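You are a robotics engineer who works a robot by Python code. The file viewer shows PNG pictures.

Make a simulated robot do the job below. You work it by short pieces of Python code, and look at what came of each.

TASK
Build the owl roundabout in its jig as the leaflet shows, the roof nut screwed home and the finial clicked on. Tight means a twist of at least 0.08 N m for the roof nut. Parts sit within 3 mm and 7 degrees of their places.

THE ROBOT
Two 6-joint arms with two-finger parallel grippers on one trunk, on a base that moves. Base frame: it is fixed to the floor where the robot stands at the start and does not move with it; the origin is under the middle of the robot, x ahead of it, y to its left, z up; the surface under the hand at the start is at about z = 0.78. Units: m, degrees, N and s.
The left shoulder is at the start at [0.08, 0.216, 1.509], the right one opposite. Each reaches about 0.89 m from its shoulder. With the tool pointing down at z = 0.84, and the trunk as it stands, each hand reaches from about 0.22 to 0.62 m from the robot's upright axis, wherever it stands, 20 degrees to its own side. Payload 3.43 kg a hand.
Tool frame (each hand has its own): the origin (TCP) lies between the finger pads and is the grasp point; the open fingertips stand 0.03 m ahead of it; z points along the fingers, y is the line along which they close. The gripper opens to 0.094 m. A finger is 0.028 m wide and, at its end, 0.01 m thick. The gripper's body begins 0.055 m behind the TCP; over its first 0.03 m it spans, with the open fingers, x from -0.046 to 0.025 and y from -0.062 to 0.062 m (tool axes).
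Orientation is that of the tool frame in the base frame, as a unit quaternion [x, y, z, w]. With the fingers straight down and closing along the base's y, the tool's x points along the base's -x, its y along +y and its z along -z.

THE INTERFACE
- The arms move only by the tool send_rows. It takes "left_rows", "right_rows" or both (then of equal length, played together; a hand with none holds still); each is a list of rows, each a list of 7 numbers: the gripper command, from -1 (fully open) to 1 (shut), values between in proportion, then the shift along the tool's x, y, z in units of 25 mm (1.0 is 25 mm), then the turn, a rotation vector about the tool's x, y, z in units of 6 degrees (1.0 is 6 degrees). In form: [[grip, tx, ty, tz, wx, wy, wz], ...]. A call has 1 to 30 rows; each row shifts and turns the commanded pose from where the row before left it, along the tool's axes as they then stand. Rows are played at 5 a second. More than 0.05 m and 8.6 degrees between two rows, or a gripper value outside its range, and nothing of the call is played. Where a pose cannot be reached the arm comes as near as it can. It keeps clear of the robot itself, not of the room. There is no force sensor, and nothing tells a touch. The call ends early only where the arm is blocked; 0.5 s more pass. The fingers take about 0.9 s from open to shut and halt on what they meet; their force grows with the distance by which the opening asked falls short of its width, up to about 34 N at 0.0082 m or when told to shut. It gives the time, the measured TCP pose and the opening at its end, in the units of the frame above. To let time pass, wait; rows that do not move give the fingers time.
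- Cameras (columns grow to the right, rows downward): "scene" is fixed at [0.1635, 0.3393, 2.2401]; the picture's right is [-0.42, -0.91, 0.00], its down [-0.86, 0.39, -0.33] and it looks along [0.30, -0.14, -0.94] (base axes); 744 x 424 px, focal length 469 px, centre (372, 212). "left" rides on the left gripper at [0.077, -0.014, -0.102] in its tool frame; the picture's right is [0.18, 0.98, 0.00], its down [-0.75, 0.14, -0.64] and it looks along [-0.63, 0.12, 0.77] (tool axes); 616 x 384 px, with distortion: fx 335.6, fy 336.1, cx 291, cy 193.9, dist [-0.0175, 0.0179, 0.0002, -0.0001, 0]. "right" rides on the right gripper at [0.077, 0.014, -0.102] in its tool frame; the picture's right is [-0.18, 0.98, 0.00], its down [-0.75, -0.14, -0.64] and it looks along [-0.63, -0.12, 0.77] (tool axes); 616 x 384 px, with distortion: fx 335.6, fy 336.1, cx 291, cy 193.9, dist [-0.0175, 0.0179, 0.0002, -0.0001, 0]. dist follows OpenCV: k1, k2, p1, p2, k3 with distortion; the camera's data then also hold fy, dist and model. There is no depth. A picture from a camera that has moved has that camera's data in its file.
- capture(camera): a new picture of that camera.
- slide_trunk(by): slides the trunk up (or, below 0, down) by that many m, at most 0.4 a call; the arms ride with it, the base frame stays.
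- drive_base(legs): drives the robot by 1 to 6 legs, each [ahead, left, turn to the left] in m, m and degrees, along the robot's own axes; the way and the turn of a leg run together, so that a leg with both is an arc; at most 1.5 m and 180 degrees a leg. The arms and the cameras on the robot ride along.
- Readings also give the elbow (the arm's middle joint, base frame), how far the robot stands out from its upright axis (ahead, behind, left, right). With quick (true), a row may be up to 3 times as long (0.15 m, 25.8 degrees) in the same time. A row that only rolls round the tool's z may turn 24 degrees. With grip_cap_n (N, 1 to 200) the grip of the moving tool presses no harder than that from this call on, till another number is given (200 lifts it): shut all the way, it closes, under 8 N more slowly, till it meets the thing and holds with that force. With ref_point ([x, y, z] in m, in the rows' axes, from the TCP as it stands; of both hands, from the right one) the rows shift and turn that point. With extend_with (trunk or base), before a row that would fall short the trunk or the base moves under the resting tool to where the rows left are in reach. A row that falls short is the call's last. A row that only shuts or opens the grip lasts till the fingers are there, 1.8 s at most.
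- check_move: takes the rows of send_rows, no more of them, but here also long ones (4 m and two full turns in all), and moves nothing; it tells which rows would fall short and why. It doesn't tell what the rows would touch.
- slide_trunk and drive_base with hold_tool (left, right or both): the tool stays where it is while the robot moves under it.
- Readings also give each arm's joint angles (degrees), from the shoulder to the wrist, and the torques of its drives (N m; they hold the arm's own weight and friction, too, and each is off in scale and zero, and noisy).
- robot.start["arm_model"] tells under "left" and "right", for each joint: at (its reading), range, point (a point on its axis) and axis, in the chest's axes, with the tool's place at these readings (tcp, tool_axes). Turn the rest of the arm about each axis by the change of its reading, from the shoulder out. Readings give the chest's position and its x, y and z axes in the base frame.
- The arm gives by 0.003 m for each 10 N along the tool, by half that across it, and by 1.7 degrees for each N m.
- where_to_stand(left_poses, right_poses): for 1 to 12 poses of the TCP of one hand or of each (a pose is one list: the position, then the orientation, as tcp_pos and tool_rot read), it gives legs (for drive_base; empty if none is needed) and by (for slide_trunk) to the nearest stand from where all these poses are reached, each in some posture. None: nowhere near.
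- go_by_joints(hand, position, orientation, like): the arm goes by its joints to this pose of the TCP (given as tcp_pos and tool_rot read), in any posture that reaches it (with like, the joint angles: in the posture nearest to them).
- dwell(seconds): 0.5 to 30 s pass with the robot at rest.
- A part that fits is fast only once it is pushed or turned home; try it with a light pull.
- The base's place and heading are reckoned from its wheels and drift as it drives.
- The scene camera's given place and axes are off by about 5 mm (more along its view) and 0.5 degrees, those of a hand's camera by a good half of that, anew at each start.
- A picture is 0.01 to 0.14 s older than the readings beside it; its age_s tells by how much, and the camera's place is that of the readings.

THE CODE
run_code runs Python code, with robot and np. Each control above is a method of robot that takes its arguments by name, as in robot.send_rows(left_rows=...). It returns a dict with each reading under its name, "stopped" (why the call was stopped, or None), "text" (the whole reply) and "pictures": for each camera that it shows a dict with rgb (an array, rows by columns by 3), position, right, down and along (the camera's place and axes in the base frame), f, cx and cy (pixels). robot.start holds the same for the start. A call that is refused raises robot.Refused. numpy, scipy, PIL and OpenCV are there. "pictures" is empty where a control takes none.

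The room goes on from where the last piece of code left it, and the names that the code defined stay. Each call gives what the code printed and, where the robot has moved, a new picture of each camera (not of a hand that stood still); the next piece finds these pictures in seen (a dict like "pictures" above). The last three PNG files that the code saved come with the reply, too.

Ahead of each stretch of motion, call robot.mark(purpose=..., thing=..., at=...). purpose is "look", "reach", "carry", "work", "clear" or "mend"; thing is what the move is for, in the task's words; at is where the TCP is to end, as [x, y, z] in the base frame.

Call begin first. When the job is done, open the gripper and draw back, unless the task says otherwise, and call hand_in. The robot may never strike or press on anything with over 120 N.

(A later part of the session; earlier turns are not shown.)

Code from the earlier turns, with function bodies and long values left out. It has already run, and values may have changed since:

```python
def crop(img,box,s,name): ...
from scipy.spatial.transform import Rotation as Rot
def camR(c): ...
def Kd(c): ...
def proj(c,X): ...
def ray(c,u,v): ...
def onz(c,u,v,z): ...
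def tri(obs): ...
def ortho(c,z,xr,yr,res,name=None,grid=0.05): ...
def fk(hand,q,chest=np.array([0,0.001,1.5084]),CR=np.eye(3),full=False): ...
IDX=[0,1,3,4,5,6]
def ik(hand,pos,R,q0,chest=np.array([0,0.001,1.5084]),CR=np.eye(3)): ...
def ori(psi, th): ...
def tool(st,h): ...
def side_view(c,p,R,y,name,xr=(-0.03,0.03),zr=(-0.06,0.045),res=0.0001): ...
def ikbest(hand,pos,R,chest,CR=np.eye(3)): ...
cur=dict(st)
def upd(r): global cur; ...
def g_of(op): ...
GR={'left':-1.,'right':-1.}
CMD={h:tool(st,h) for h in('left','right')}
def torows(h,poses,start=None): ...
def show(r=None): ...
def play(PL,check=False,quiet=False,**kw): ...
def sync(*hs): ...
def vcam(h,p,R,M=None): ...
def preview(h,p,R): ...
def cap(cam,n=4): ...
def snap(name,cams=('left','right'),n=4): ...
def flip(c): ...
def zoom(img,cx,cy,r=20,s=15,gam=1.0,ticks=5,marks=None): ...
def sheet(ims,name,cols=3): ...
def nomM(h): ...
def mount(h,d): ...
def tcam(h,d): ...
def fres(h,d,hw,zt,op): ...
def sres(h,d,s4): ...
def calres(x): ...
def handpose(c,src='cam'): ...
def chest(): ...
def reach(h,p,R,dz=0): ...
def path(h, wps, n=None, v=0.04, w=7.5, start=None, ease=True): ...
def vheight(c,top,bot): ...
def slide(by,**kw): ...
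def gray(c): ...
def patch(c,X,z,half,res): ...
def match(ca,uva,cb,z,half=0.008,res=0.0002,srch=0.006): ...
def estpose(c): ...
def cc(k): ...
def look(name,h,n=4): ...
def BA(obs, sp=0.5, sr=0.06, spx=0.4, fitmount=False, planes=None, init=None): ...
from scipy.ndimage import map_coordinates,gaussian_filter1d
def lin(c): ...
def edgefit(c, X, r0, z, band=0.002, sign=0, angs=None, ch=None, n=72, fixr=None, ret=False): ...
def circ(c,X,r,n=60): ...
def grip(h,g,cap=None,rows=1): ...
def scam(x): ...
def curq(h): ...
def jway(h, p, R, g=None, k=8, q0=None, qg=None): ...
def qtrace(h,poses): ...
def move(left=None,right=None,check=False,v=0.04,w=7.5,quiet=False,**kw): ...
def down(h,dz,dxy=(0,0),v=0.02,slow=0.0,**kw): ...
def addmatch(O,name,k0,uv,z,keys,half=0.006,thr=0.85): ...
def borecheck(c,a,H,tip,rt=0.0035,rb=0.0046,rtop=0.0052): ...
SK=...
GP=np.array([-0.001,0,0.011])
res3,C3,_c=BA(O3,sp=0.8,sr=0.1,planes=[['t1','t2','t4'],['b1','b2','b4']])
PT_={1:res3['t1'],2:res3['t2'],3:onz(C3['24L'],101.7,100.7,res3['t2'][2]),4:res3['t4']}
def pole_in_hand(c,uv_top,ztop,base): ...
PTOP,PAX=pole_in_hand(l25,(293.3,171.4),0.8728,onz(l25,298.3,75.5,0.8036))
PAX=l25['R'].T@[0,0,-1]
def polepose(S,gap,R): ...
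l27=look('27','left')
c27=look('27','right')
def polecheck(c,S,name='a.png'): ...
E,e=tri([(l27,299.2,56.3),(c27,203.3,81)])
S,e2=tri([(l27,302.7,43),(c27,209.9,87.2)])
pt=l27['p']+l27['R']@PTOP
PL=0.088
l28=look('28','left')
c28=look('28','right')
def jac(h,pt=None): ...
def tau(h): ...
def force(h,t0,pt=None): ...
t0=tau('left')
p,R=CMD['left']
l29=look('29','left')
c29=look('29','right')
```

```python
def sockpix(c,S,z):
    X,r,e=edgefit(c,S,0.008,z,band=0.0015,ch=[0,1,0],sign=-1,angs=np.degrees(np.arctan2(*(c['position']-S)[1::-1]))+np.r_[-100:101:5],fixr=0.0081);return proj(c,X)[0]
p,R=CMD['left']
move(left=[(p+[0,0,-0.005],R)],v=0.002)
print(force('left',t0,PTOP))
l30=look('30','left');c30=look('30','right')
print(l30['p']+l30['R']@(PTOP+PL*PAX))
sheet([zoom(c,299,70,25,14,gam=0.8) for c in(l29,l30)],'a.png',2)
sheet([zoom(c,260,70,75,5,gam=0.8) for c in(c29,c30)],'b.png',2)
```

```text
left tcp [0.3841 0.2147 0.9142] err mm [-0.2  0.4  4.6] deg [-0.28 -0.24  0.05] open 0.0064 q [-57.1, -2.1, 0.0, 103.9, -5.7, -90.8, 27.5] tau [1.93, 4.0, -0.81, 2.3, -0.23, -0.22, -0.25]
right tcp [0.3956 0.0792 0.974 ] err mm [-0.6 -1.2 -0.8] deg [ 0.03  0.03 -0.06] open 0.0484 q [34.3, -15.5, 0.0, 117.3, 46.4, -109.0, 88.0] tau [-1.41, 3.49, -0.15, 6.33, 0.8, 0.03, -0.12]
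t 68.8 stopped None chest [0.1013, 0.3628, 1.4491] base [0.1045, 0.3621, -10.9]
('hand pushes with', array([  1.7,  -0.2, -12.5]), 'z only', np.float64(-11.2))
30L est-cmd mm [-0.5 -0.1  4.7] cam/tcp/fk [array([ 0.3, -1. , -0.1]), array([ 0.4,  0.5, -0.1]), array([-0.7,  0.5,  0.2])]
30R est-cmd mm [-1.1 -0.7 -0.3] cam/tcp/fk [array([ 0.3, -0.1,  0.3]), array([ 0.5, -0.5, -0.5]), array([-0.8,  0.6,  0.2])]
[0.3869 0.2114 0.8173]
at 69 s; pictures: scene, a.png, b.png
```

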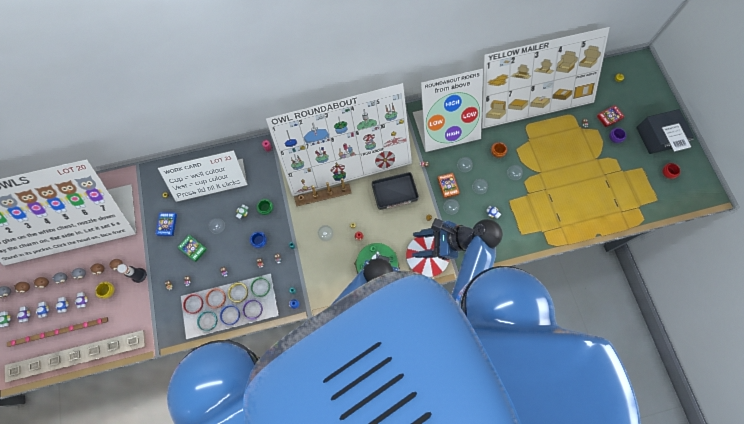

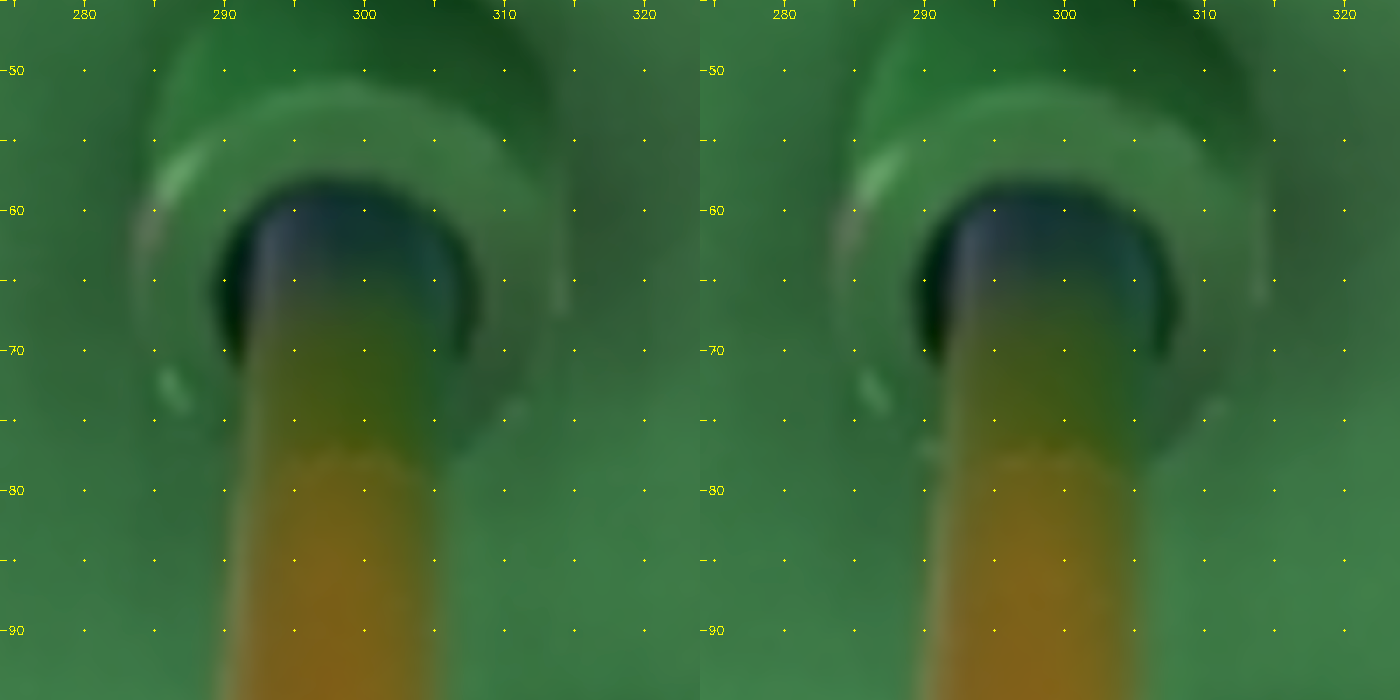

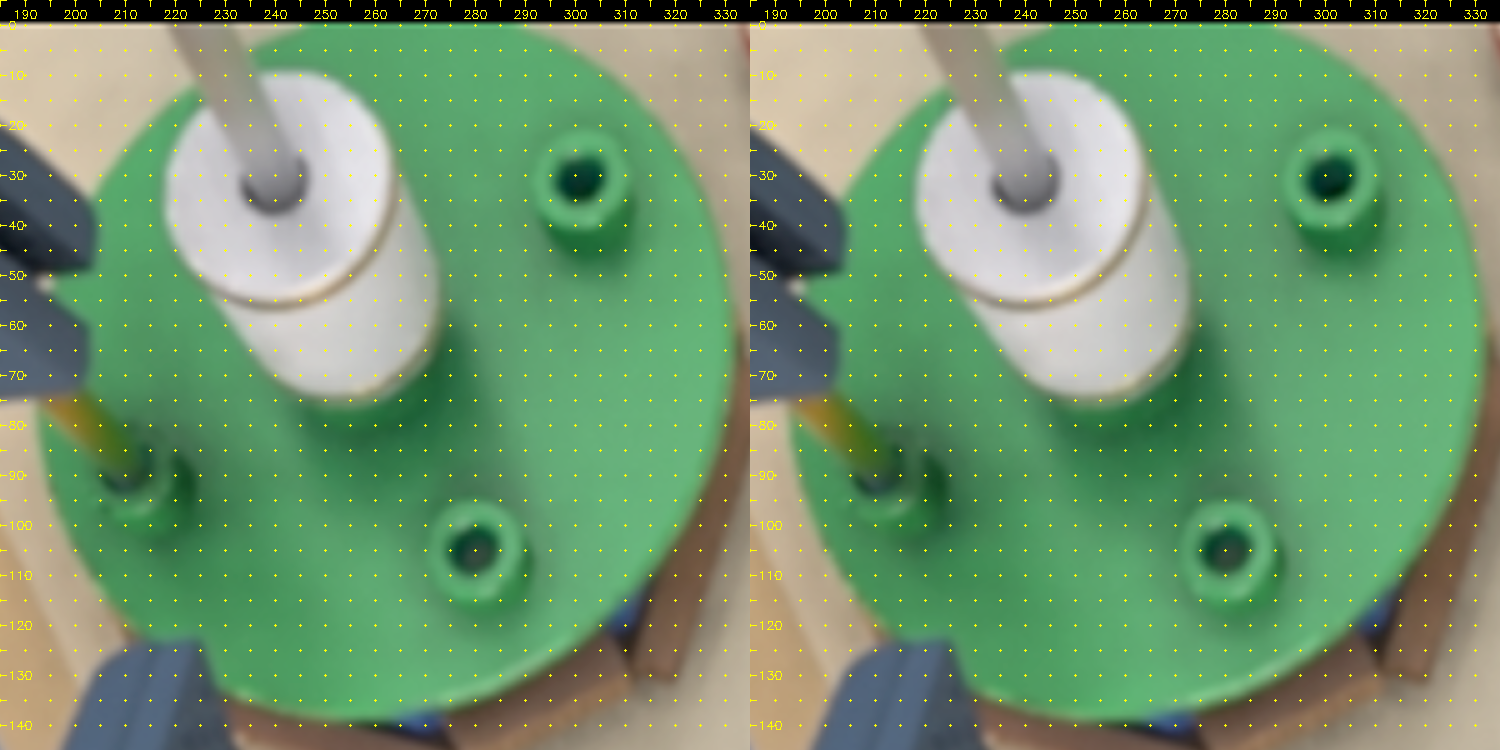

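```python
l14=cc('14L');l23=cc('23L');l17=cc('17L')
ims=[]
for c,uv,z in((l14,(306.3,67.6),0.7974),(l23,(309,75.3),0.832),(l23,(201.5,131),0.832)):
    X=onz(c,*uv,z);X,r,e=edgefit(c,X,0.0049,z,ch=[0,1,0],sign=1,band=0.0008);print(X,r)
    ims.append(zoom(c,*uv,22,14,gam=0.45,marks=[circ(c,X-[0,0,d],0.004) for d in(0.012,0.016)]+[circ(c,X-[0,0,0.014],0.008)]))
    ims.append(zoom(c,*uv,22,14,gam=0.45))
sheet(ims[0::2]+ims[1::2],'a.png',3)
```

```text
[0.4377 0.322  0.7974] 0.005015842864319272
[0.4239 0.159  0.832 ] 0.004904228122598963
[0.4765 0.1962 0.832 ] 0.005152103596605337
at 69 s; pictures: a.png
```

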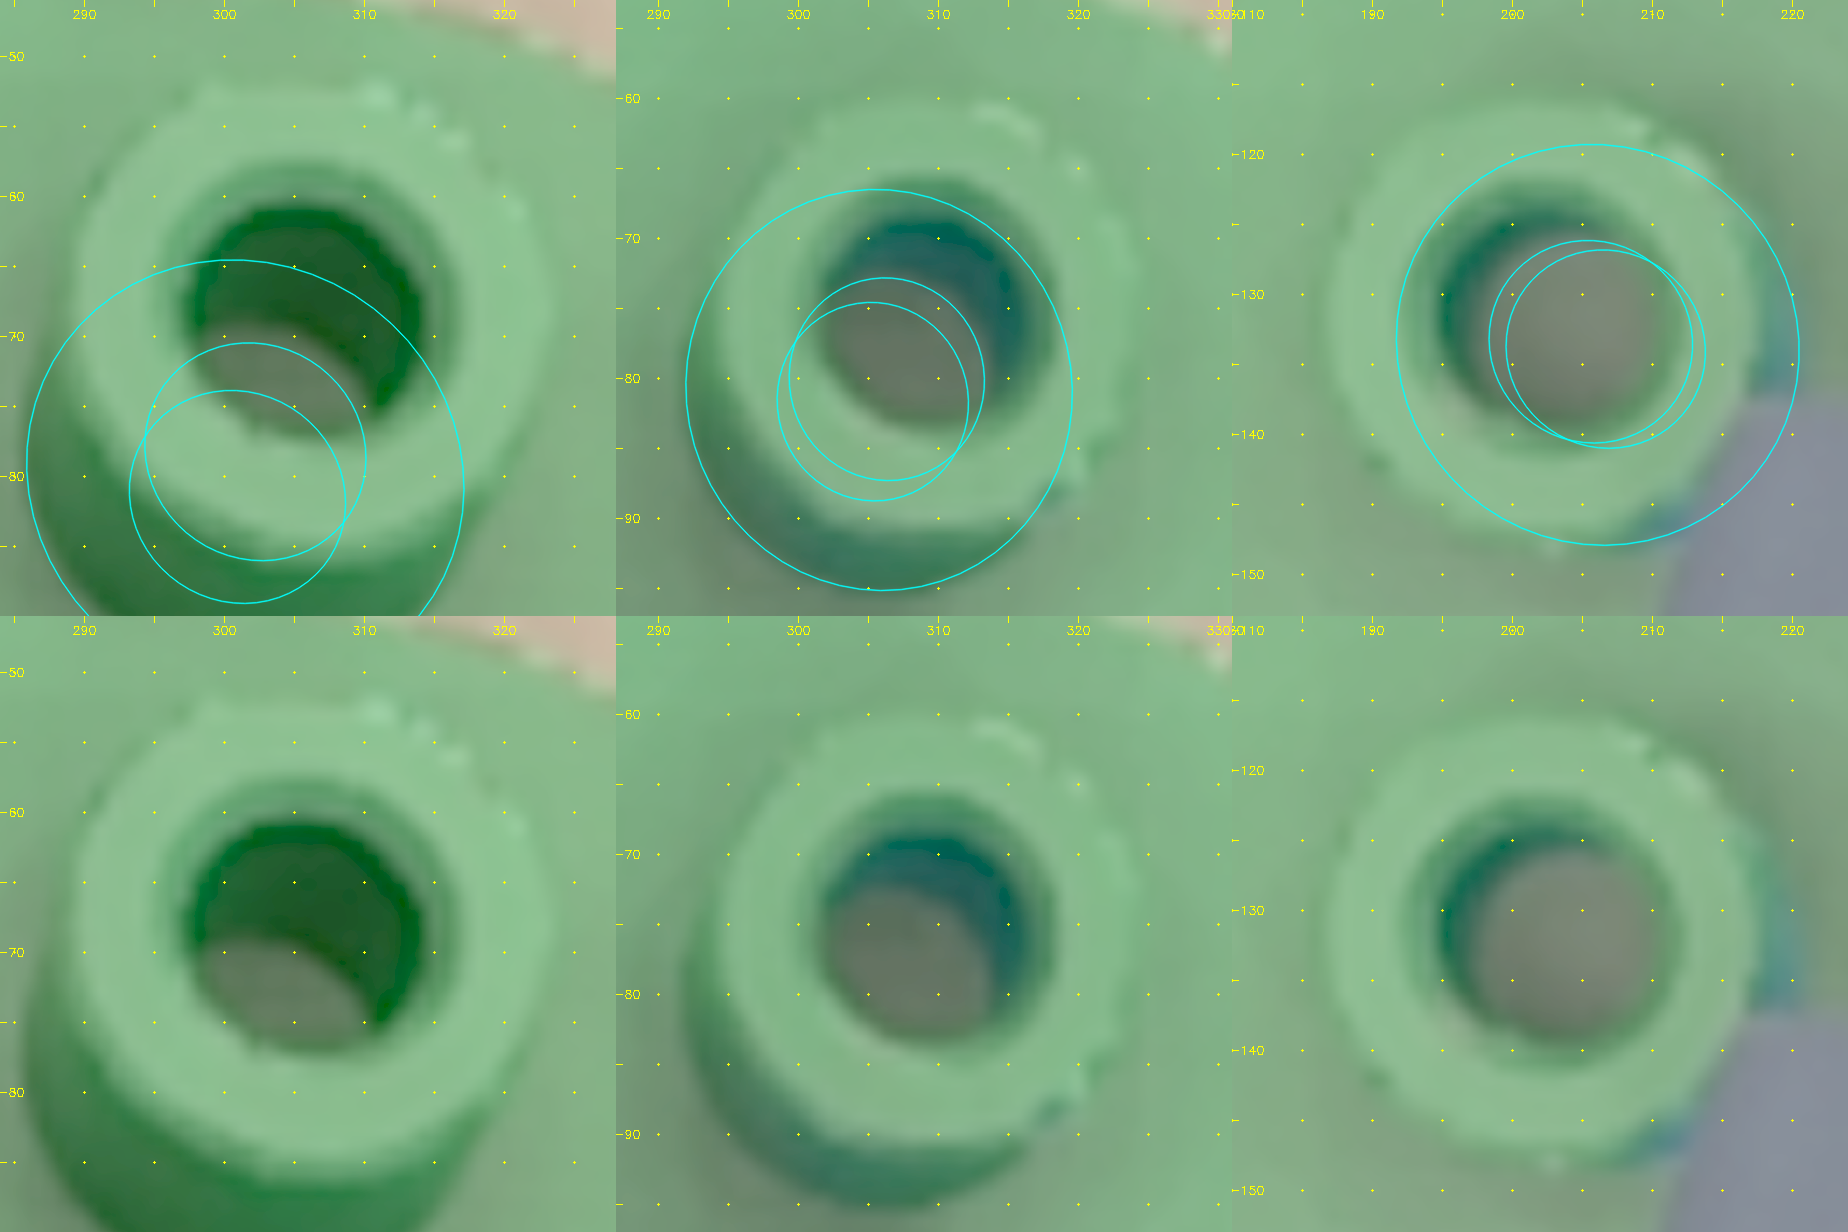

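```python
p,R=CMD['left']
robot.mark(purpose='work',thing='pole',at=list(p+[0,0,0.006]))
move(left=[(p+[0,0,0.011],R)],v=0.004)
print(force('left',t0,PTOP))
l31=look('31','left');c31=look('31','right')
print(l31['p']+l31['R']@(PTOP+PL*PAX))
sheet([zoom(c,299,66,25,14,gam=0.8) for c in(l30,l31)],'a.png',2)
sheet([zoom(c,260,70,75,5,gam=0.8) for c in(c28,c31)],'b.png',2)
```

```text
left tcp [0.3832 0.2161 0.9196] err mm [-0.5  1.9 -5.7] deg [0.33 0.2  0.1 ] open 0.0064 q [-57.1, -2.2, 0.0, 105.1, -5.7, -92.2, 27.3] tau [1.6, 8.94, -1.13, 6.77, -0.14, 0.06, -0.25]
right tcp [0.3959 0.0798 0.9742] err mm [ 0.8  0.1 -0.3] deg [0.08 0.14 0.01] open 0.0484 q [34.3, -15.5, 0.0, 117.4, 46.5, -109.0, 88.1] tau [-1.31, 3.71, -0.16, 6.31, 0.77, 0.11, -0.11]
t 70.0 stopped None chest [0.1026, 0.3626, 1.4492] base [0.1044, 0.3621, -10.9]
('hand pushes with', array([-0.3,  0.2,  0.7]), 'z only', np.float64(0.3))
31L est-cmd mm [-0.7  1.9 -5.7] cam/tcp/fk [array([-0.2, -0.7, -0.4]), array([ 0.2, -0. , -0.1]), array([-0. ,  0.7,  0.5])]
31R est-cmd mm [ 1.1  0.4 -0. ] cam/tcp/fk [array([ 0.9,  0.1, -0.3]), array([-0.3, -0.3, -0.3]), array([-0.7,  0.3,  0.6])]
[0.3858 0.214  0.8226]
at 70 s; pictures: scene, left, a.png, b.png
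```

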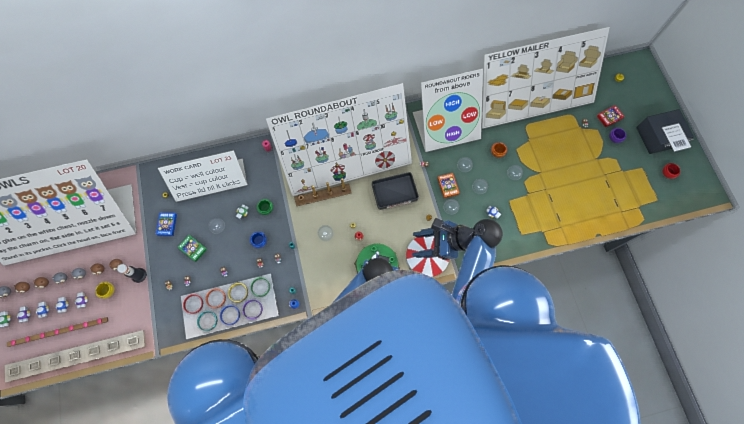

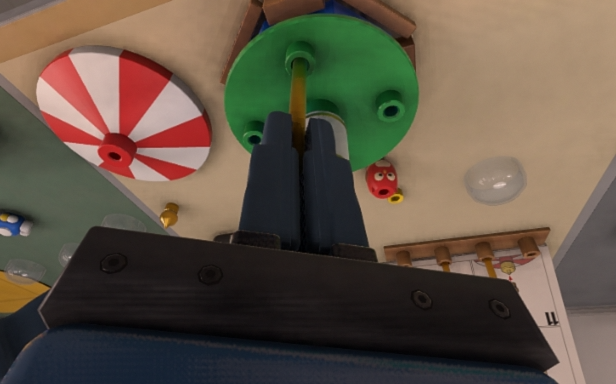

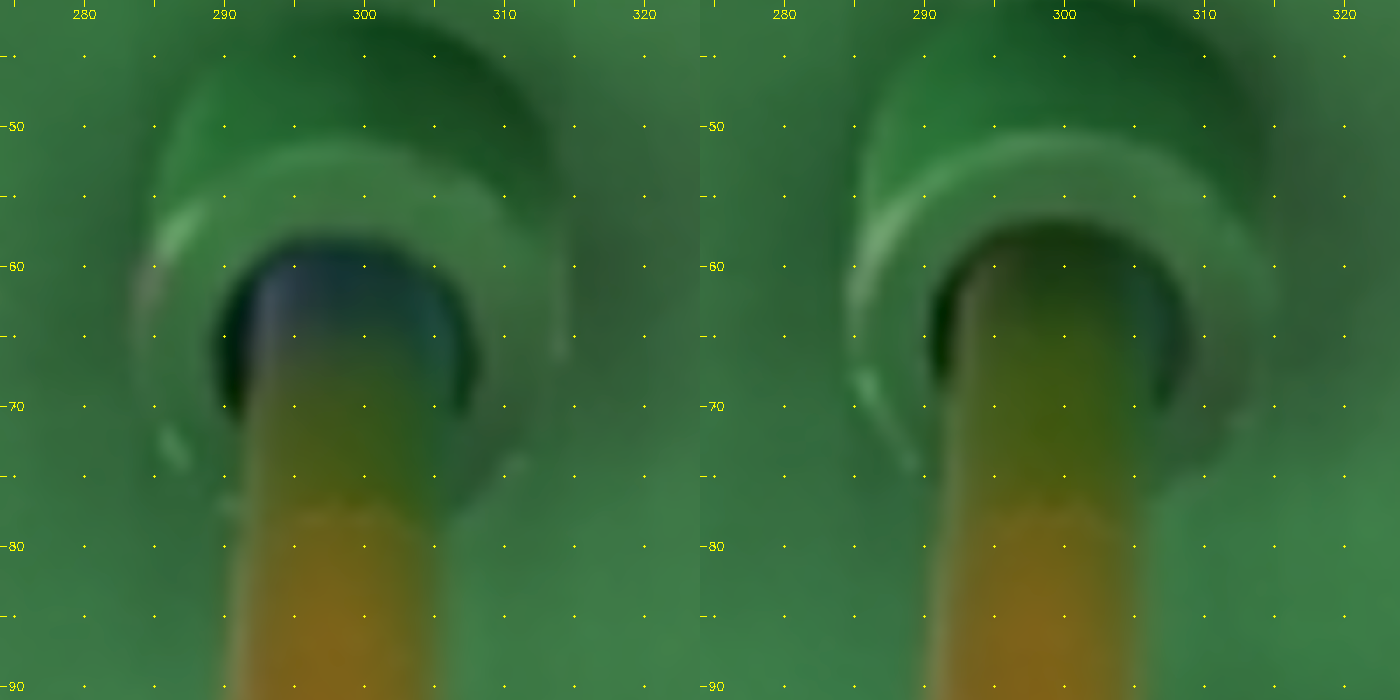

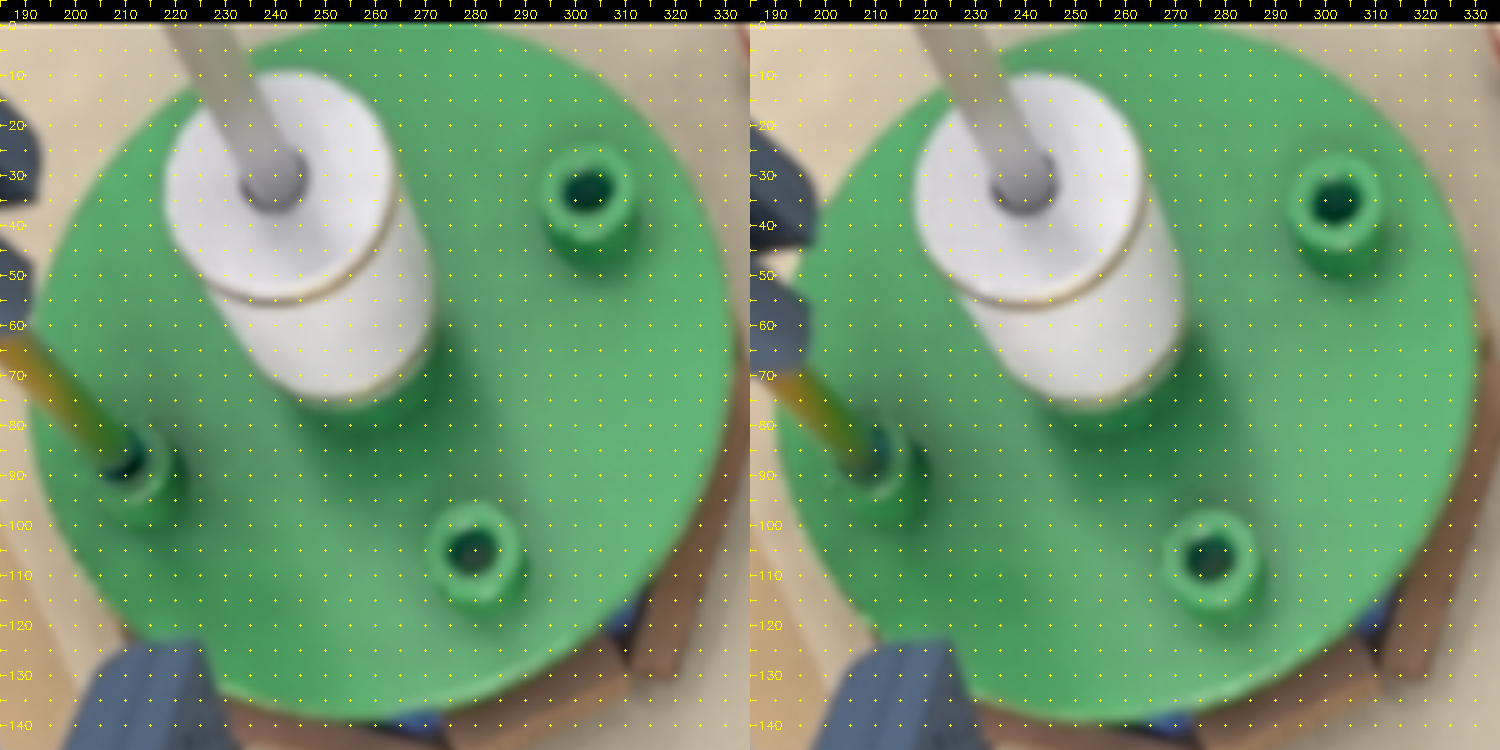

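```python
p,R=CMD['left']
move(left=[(p+[0.0005,-0.001,0.0035],R)],v=0.004)
l32=look('32','left');c32=look('32','right')
print(l32['p']+l32['R']@(PTOP+PL*PAX))
sheet([zoom(c,299,66,25,14,gam=0.8) for c in(l31,l32)],'a.png',2)
sheet([zoom(c,260,70,75,5,gam=0.8) for c in(c28,c32)],'b.png',2)
```

```text
left tcp [0.3857 0.2155 0.9236] err mm [2.2 0.4 0.4] deg [0.02 0.11 0.1 ] open 0.0064 q [-56.9, -1.9, 0.0, 105.5, -5.6, -92.9, 27.0] tau [1.43, 9.19, -0.73, 6.28, -0.38, 0.22, -0.21]
right tcp [0.3958 0.0798 0.9741] err mm [-0.4 -0.3 -0.4] deg [ 0.01  0.1  -0.05] open 0.0484 q [34.3, -15.5, 0.0, 117.4, 46.5, -109.0, 88.1] tau [-1.17, 3.66, -0.4, 6.55, 0.83, 0.03, -0.11]
t 70.6 stopped None chest [0.1025, 0.3626, 1.4492] base [0.1044, 0.3621, -10.9]
32L est-cmd mm [1.5 0.  0.4] cam/tcp/fk [array([-0.1, -1.1, -0.6]), array([0.7, 0.3, 0. ]), array([-0.7,  0.8,  0.6])]
32R est-cmd mm [-0.1 -0.  -0.1] cam/tcp/fk [array([ 0.9,  0.1, -0.4]), array([-0.2, -0.3, -0.3]), array([-0.7,  0.2,  0.7])]
[0.3877 0.2129 0.8265]
at 71 s; pictures: scene, left, a.png, b.png
```

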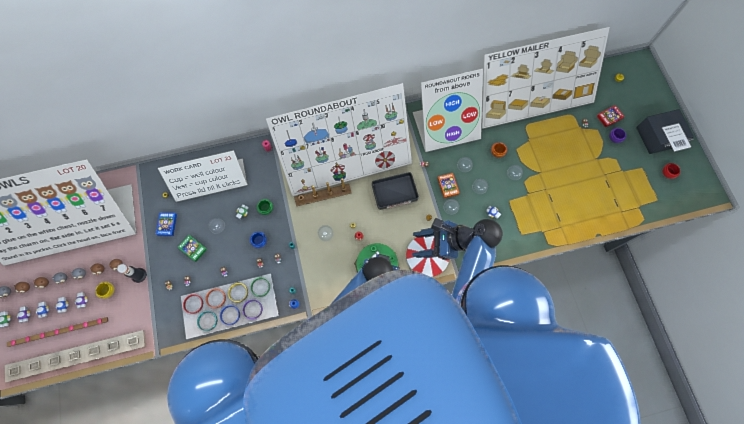

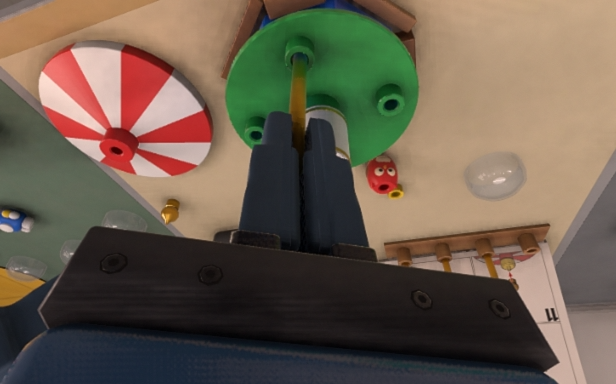

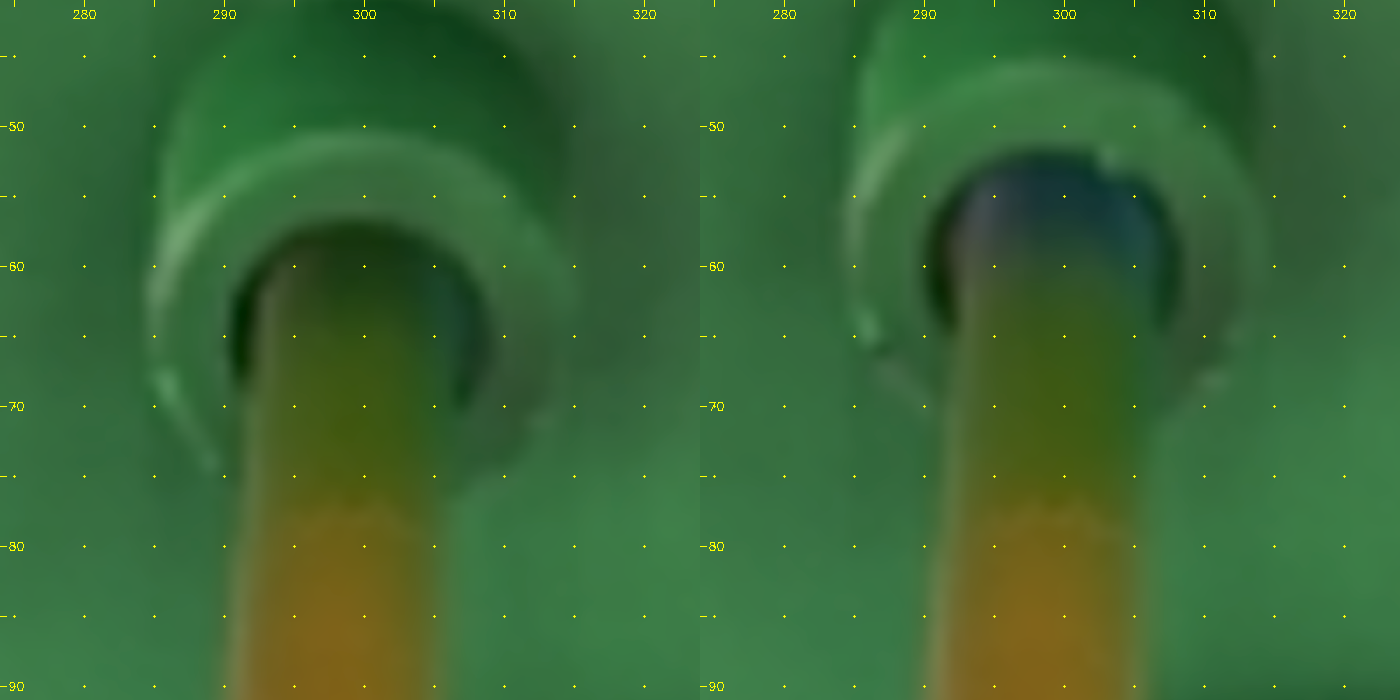

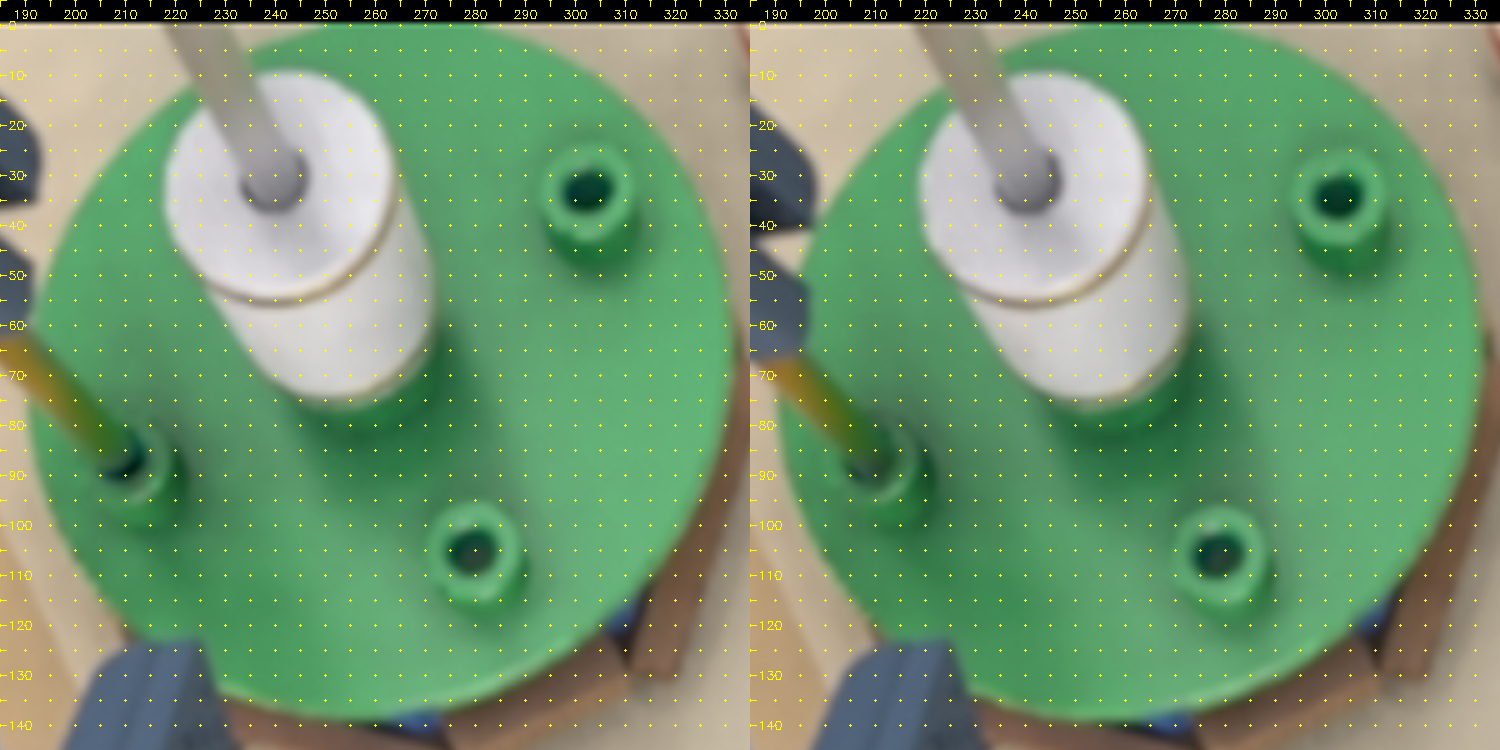

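```python
def edgepts(c,X,r0,angs,band,ch,sign):
    I=(c['rgb']/255.)@np.array(ch,float);rs=np.arange(r0-band,r0+band,0.00003);out=[]
    for a in np.radians(angs):
        uv=proj(c,np.c_[X[0]+rs*np.cos(a),X[1]+rs*np.sin(a),np.full(len(rs),X[2])])
        g=gaussian_filter1d(map_coordinates(I,[uv[:,1],uv[:,0]],order=3),6,order=1,mode='nearest')*sign;i=np.argmax(g);out.append(rs[i])
    return np.array(out)*1000
views=[(l14,(306.3,67.6),0.7974),(l23,(309,75.3),0.832),(l23,(201.5,131),0.832),(l14,(189,147.5),0.7974),(cc('15L'),(306.3,67.6),0.7974+0.1974),(cc('13L'),(304.6,68.5),0.7974)]
for c,uv,z in views:
    X=onz(c,*uv,z);X,r,e=edgefit(c,X,0.0049,z,ch=[0,1,0],sign=1,band=0.0008)
    d=X-c['position'];az=np.degrees(np.arctan2(d[1],d[0]));tn=np.hypot(d[0],d[1])/-d[2]
    print('tan',round(tn,3),'mouth r',round(r*1000,2),
      'bore top',edgepts(c,X-[0,0,0.001],0.004,az+np.r_[-60:61:20],0.0007,[0,1,0],1).round(2),
      'floor@12',edgepts(c,X-[0,0,0.012],0.0044,az+np.r_[-45:46:15],0.0012,[1,0,0],-1).round(2),
      'foot@14',edgepts(c,X-[0,0,0.014],0.008,az+180+np.r_[-60:61:20],0.0015,[0,1,0],1).round(2))
```

```text
tan 0.503 mouth r 5.02 bore top [3.99 3.9  3.87 3.96 3.9  4.02 4.11] floor@12 [4.49 4.52 4.49 4.58 4.49 4.58 4.52] foot@14 [8.15 7.82 7.64 7.49 7.58 7.7  8.  ]
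tan 0.289 mouth r 4.9 bore top [3.93 3.9  3.87 3.69 3.69 3.69 3.9 ] floor@12 [4.25 4.31 4.16 4.22 4.22 4.16 4.19] foot@14 [8.27 8.12 8.15 8.18 8.24 8.27 8.33]
tan 0.176 mouth r 5.15 bore top [4.26 4.11 4.05 4.08 4.11 4.17 4.2 ] floor@12 [4.31 4.37 4.46 4.4  4.43 4.55 4.49] foot@14 [8.48 8.24 8.57 8.3  8.03 9.2  9.2 ]
tan 0.273 mouth r 5.19 bore top [4.05 4.2  4.05 4.11 4.17 4.17 4.17] floor@12 [4.28 4.46 4.43 4.52 4.55 4.49 4.34] foot@14 [8.39 8.06 8.   7.94 7.91 8.   8.69]
tan 0.504 mouth r 5.16 bore top [4.17 4.11 4.05 4.11 4.02 4.08 4.11] floor@12 [4.67 4.73 4.7  4.76 4.67 4.58 4.49] foot@14 [7.94 7.61 7.43 7.4  7.49 7.64 7.94]
tan 0.5 mouth r 5.14 bore top [4.05 4.05 4.05 3.99 4.14 4.02 4.08] floor@12 [4.61 4.58 4.64 4.64 4.79 4.52 4.43] foot@14 [7.91 7.64 7.52 7.34 7.46 7.61 7.88]
at 71 s; pictures: none, as the robot has not moved
```

```python
p,R=CMD['left']
robot.mark(purpose='carry',thing='pole',at=list(p-[0,0,0.006]))
p=p+[-0.0003,-0.0004,-0.0062]
play({'left':[(p+[0,0,0.003],R,1),(p,R,1),(p,R,g_of(0.026))]},quiet=True)
RP=ori(155,-6);tg=PT_[2]+[0.0007,0.0005,0]-RP@GP
print(reach('left',tg,RP))
robot.mark(purpose='reach',thing='pole',at=list(tg))
move(left=[(p+[0,0,0.036],R,GR['left'],0.02),(p+[0.005,0.06,0.045],R),(p+[0.08,0.085,0.04],ori(145,-10)),(tg+[-0.04,0,0.04],RP),(tg+[0,0,0.028],RP,GR['left'],0.025),(tg,RP,GR['left'],0.012)])
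l33=look('33','left');c33=look('33','right')
sheet([zoom(l33,293,125,60,7,marks=[proj(l33,PT_[2]),proj(l33,res3['b2'])]),zoom(c33,240,60,70,6)],'a.png',2)
```

```text
[array([-17.,  38.,   0.,  40.,  -0., -73.,   3.])]
left tcp [0.7333 0.2876 0.8821] err mm [ 1.5 -1.9 -1.3] deg [-0.46 -0.12  0.11] open 0.0264 q [-17.2, 38.0, 0.0, 40.6, -0.1, -72.3, 3.0] tau [1.01, 20.44, -0.92, 6.41, -0.09, -0.1, -0.18]
right tcp [0.3962 0.0797 0.9739] err mm [ 0.2 -0.4 -0.5] deg [ 0.01  0.1  -0.05] open 0.0484 q [34.3, -15.5, 0.0, 117.4, 46.5, -109.0, 88.1] tau [-1.49, 3.73, -0.45, 6.32, 0.83, -0.03, -0.09]
t 75.7 stopped None chest [0.1031, 0.3624, 1.4492] base [0.1044, 0.3621, -10.9]
33L est-cmd mm [ 1.5 -1.6 -0.8] cam/tcp/fk [array([ 0.3, -1.2, -0.6]), array([ 0. , -0.3, -0.5]), array([-0.3,  1.5,  1.1])]
33R est-cmd mm [ 0.4 -0.1 -0.2] cam/tcp/fk [array([ 1. ,  0.1, -0.4]), array([-0.3, -0.3, -0.4]), array([-0.7,  0.2,  0.8])]
at 76 s; pictures: scene, left, a.png
```

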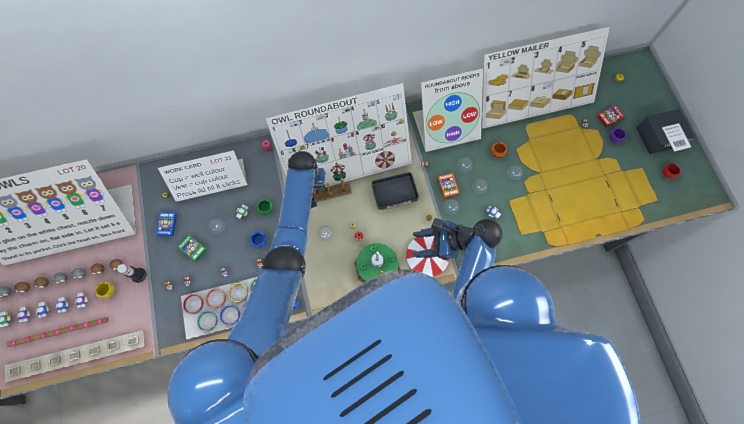

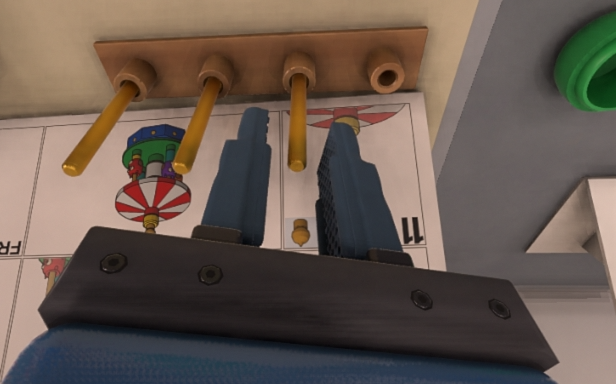

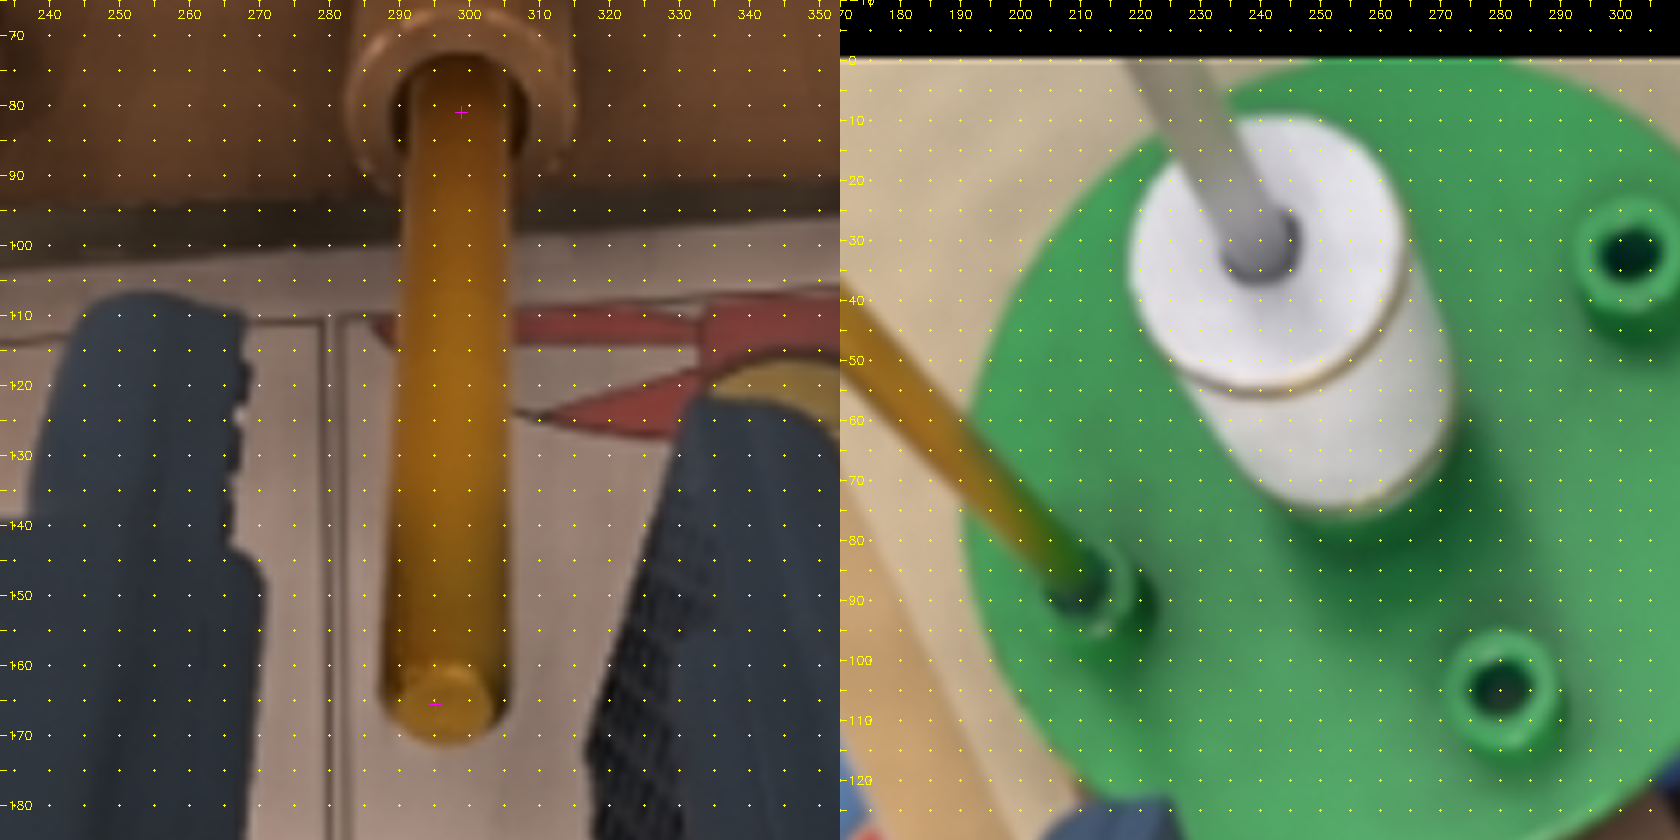

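```python
def rz(a): return Rot.from_euler('z',a,degrees=True).as_matrix()
CEN=np.array([0.4318,0.2043,0.832])
def setsk(rot):
    for n,az in(('F',-10.1),('L',79.9),('N',169.9),('R',-100.1)): SK[n]=CEN+0.0451*np.array([np.cos(np.radians(az+rot)),np.sin(np.radians(az+rot)),0])
setsk(0.7)
def grab_pole(c,uv):
    global PTOP,PAX
    T=onz(c,*uv,0.8728);t=c['R'].T@(T-c['p']);print('top in tool',t)
    p,R=CMD['left'];p=p+R[:,1]*t[1]
    play({'left':[(p,R,GR['left']),(p,R,1.0)]} if abs(t[1])>0.0008 else {'left':[(CMD['left'][0],R,1.0)]},grip_cap_n=20,quiet=True)
    print('opening',cur['left_opening']);assert 0.003<cur['left_opening']<0.0095
    PTOP=t*[1,0,1];PAX=c['R'].T@[0,0,-1];PAX[1]=0
grab_pole(l33,(296.7,166))
RN=ori(148,-6);p0,R0_=CMD['left'];tg=polepose(SK['F'],0.007,RN);print(tg)
robot.mark(purpose='carry',thing='pole',at=list(tg))
move(left=[(p0+[0,0,0.032],R0_,1,0.015),(p0+[-0.045,-0.01,0.062],R0_),(tg+[0.04,0.012,0.015],RN),(tg+[0.006,0.002,0.007],RN,1,0.02),(tg,RN,1,0.006)])
l34=look('34','left');polecheck(l34,SK['F'])
```

```text
top in tool [0.0014 0.0007 0.0097]
opening 0.0068
[0.477  0.1965 0.9368]
left tcp [0.475  0.1949 0.9379] err mm [-2.  -1.6  1.1] deg [0.55 0.12 0.19] open 0.0065 q [-45.7, 11.5, 0.0, 92.7, -2.7, -99.1, 24.0] tau [1.11, 12.66, -0.69, 6.05, -0.07, 0.05, -0.2]
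right tcp [0.3961 0.0797 0.974 ] err mm [-0.4 -0.3 -0.3] deg [ 0.01  0.09 -0.05] open 0.0484 q [34.3, -15.5, 0.0, 117.4, 46.5, -109.0, 88.1] tau [-1.6, 3.82, -0.52, 6.42, 0.79, 0.03, -0.07]
t 79.9 stopped None chest [0.1029, 0.3624, 1.4492] base [0.1044, 0.3621, -10.9]
34L est-cmd mm [-2.1 -1.5  2. ] cam/tcp/fk [array([ 0. , -0.4, -0. ]), array([ 0.1, -0.1, -0.9]), array([-0.2,  0.5,  0.9])]
pole end [0.474  0.1962 0.841 ] socket [0.4763 0.1969 0.832 ]
at 80 s; pictures: scene, left, a.png
```

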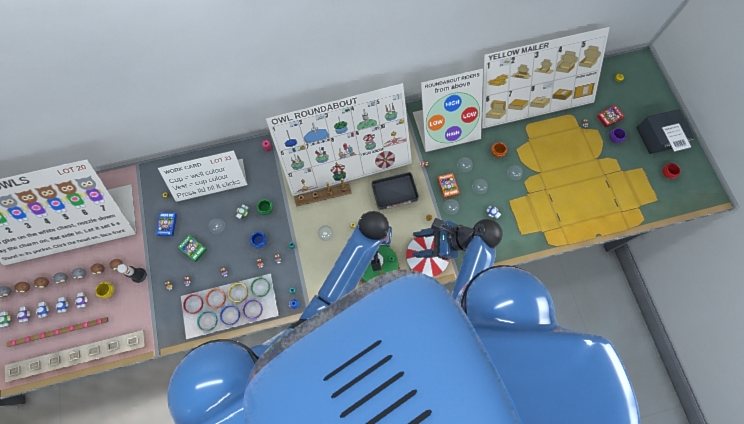

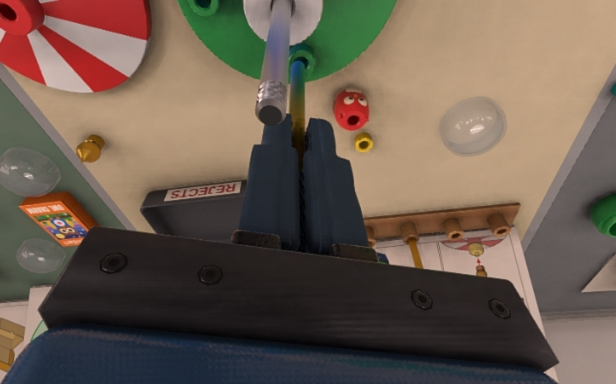

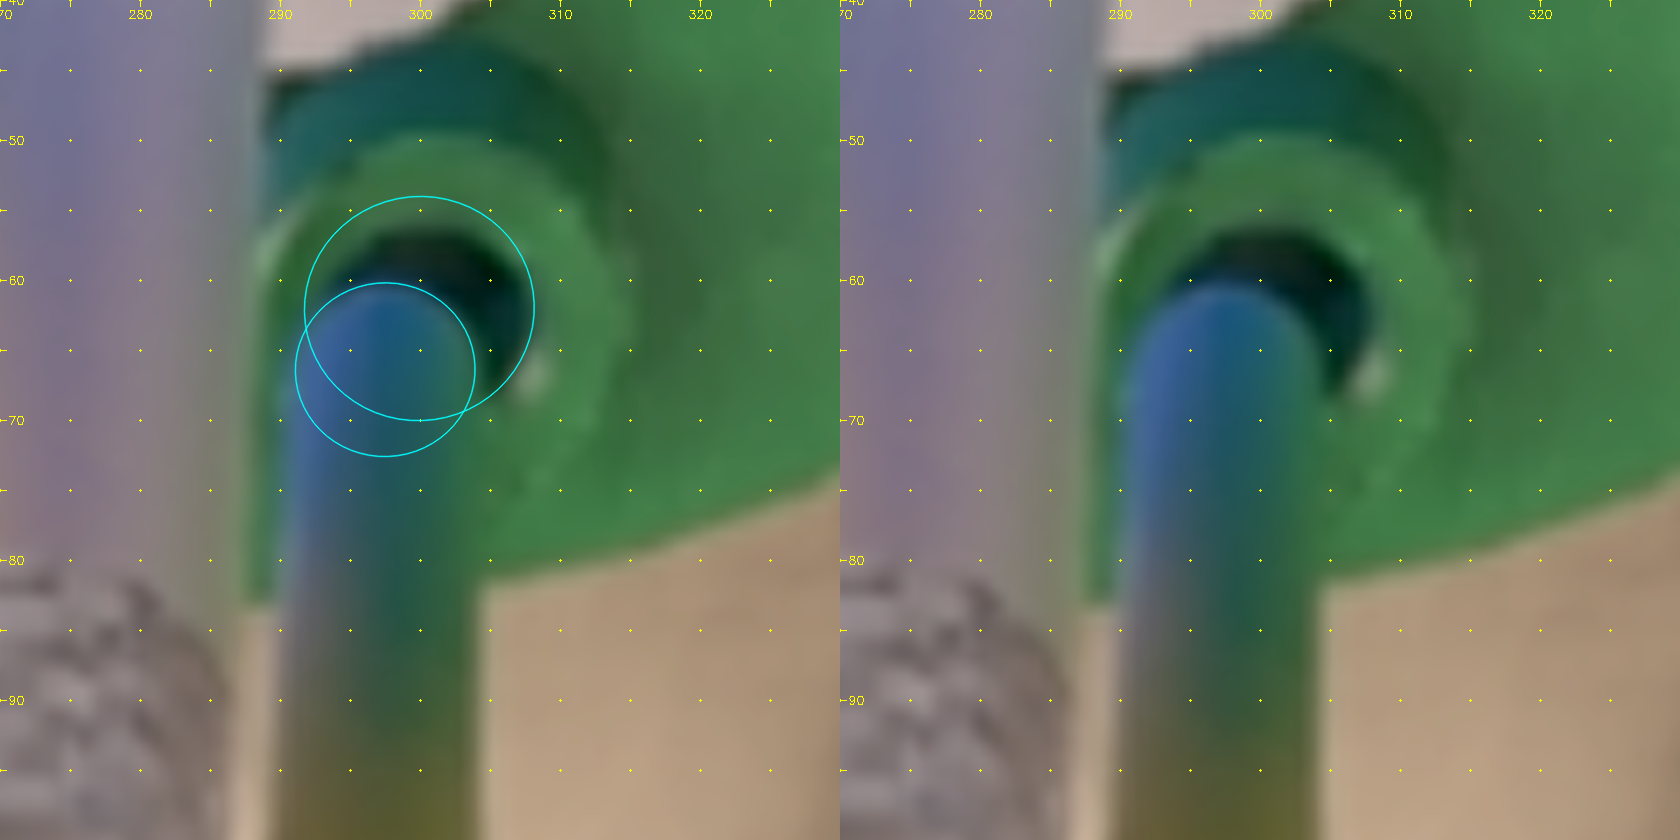

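```python
def insert_pole(c,uv_sock,uv_end=None):
    b=c['p']+c['R']@(PTOP+PL*PAX)
    if uv_end is not None: b=onz(c,*uv_end,b[2]+0.001)-[0,0,0.001]
    S=onz(c,*uv_sock,0.832);d=S-b;print('socket',S,'shift',d*1000)
    p,R=CMD['left'];q=p+d
    robot.mark(purpose='carry',thing='pole',at=list(q-[0,0,0.0115]))
    t0=tau('left')
    move(left=[(q+[0,0,0.003],R),(q-[0,0,0.0115],R)],v=0.004,quiet=True);print(force('left',t0,PTOP))
    return S
insert_pole(l34,(301,63))
l35=look('35','left');polecheck(l35,SK['F'])
```

```text
socket [0.477  0.1974 0.832 ] shift [ 3.0724  1.1243 -8.9877]
('hand pushes with', array([-0.2,  0.8,  1.5]), 'z only', np.float64(0.8))
35L est-cmd mm [ 0.5  0.8 -0.2] cam/tcp/fk [array([ 0.9, -0.8,  0.5]), array([-0.3,  0.5, -1.1]), array([-0.7,  0.3,  0.6])]
pole end [0.4774 0.1982 0.8203] socket [0.4763 0.1969 0.832 ]
at 82 s; pictures: scene, left, a.png
```

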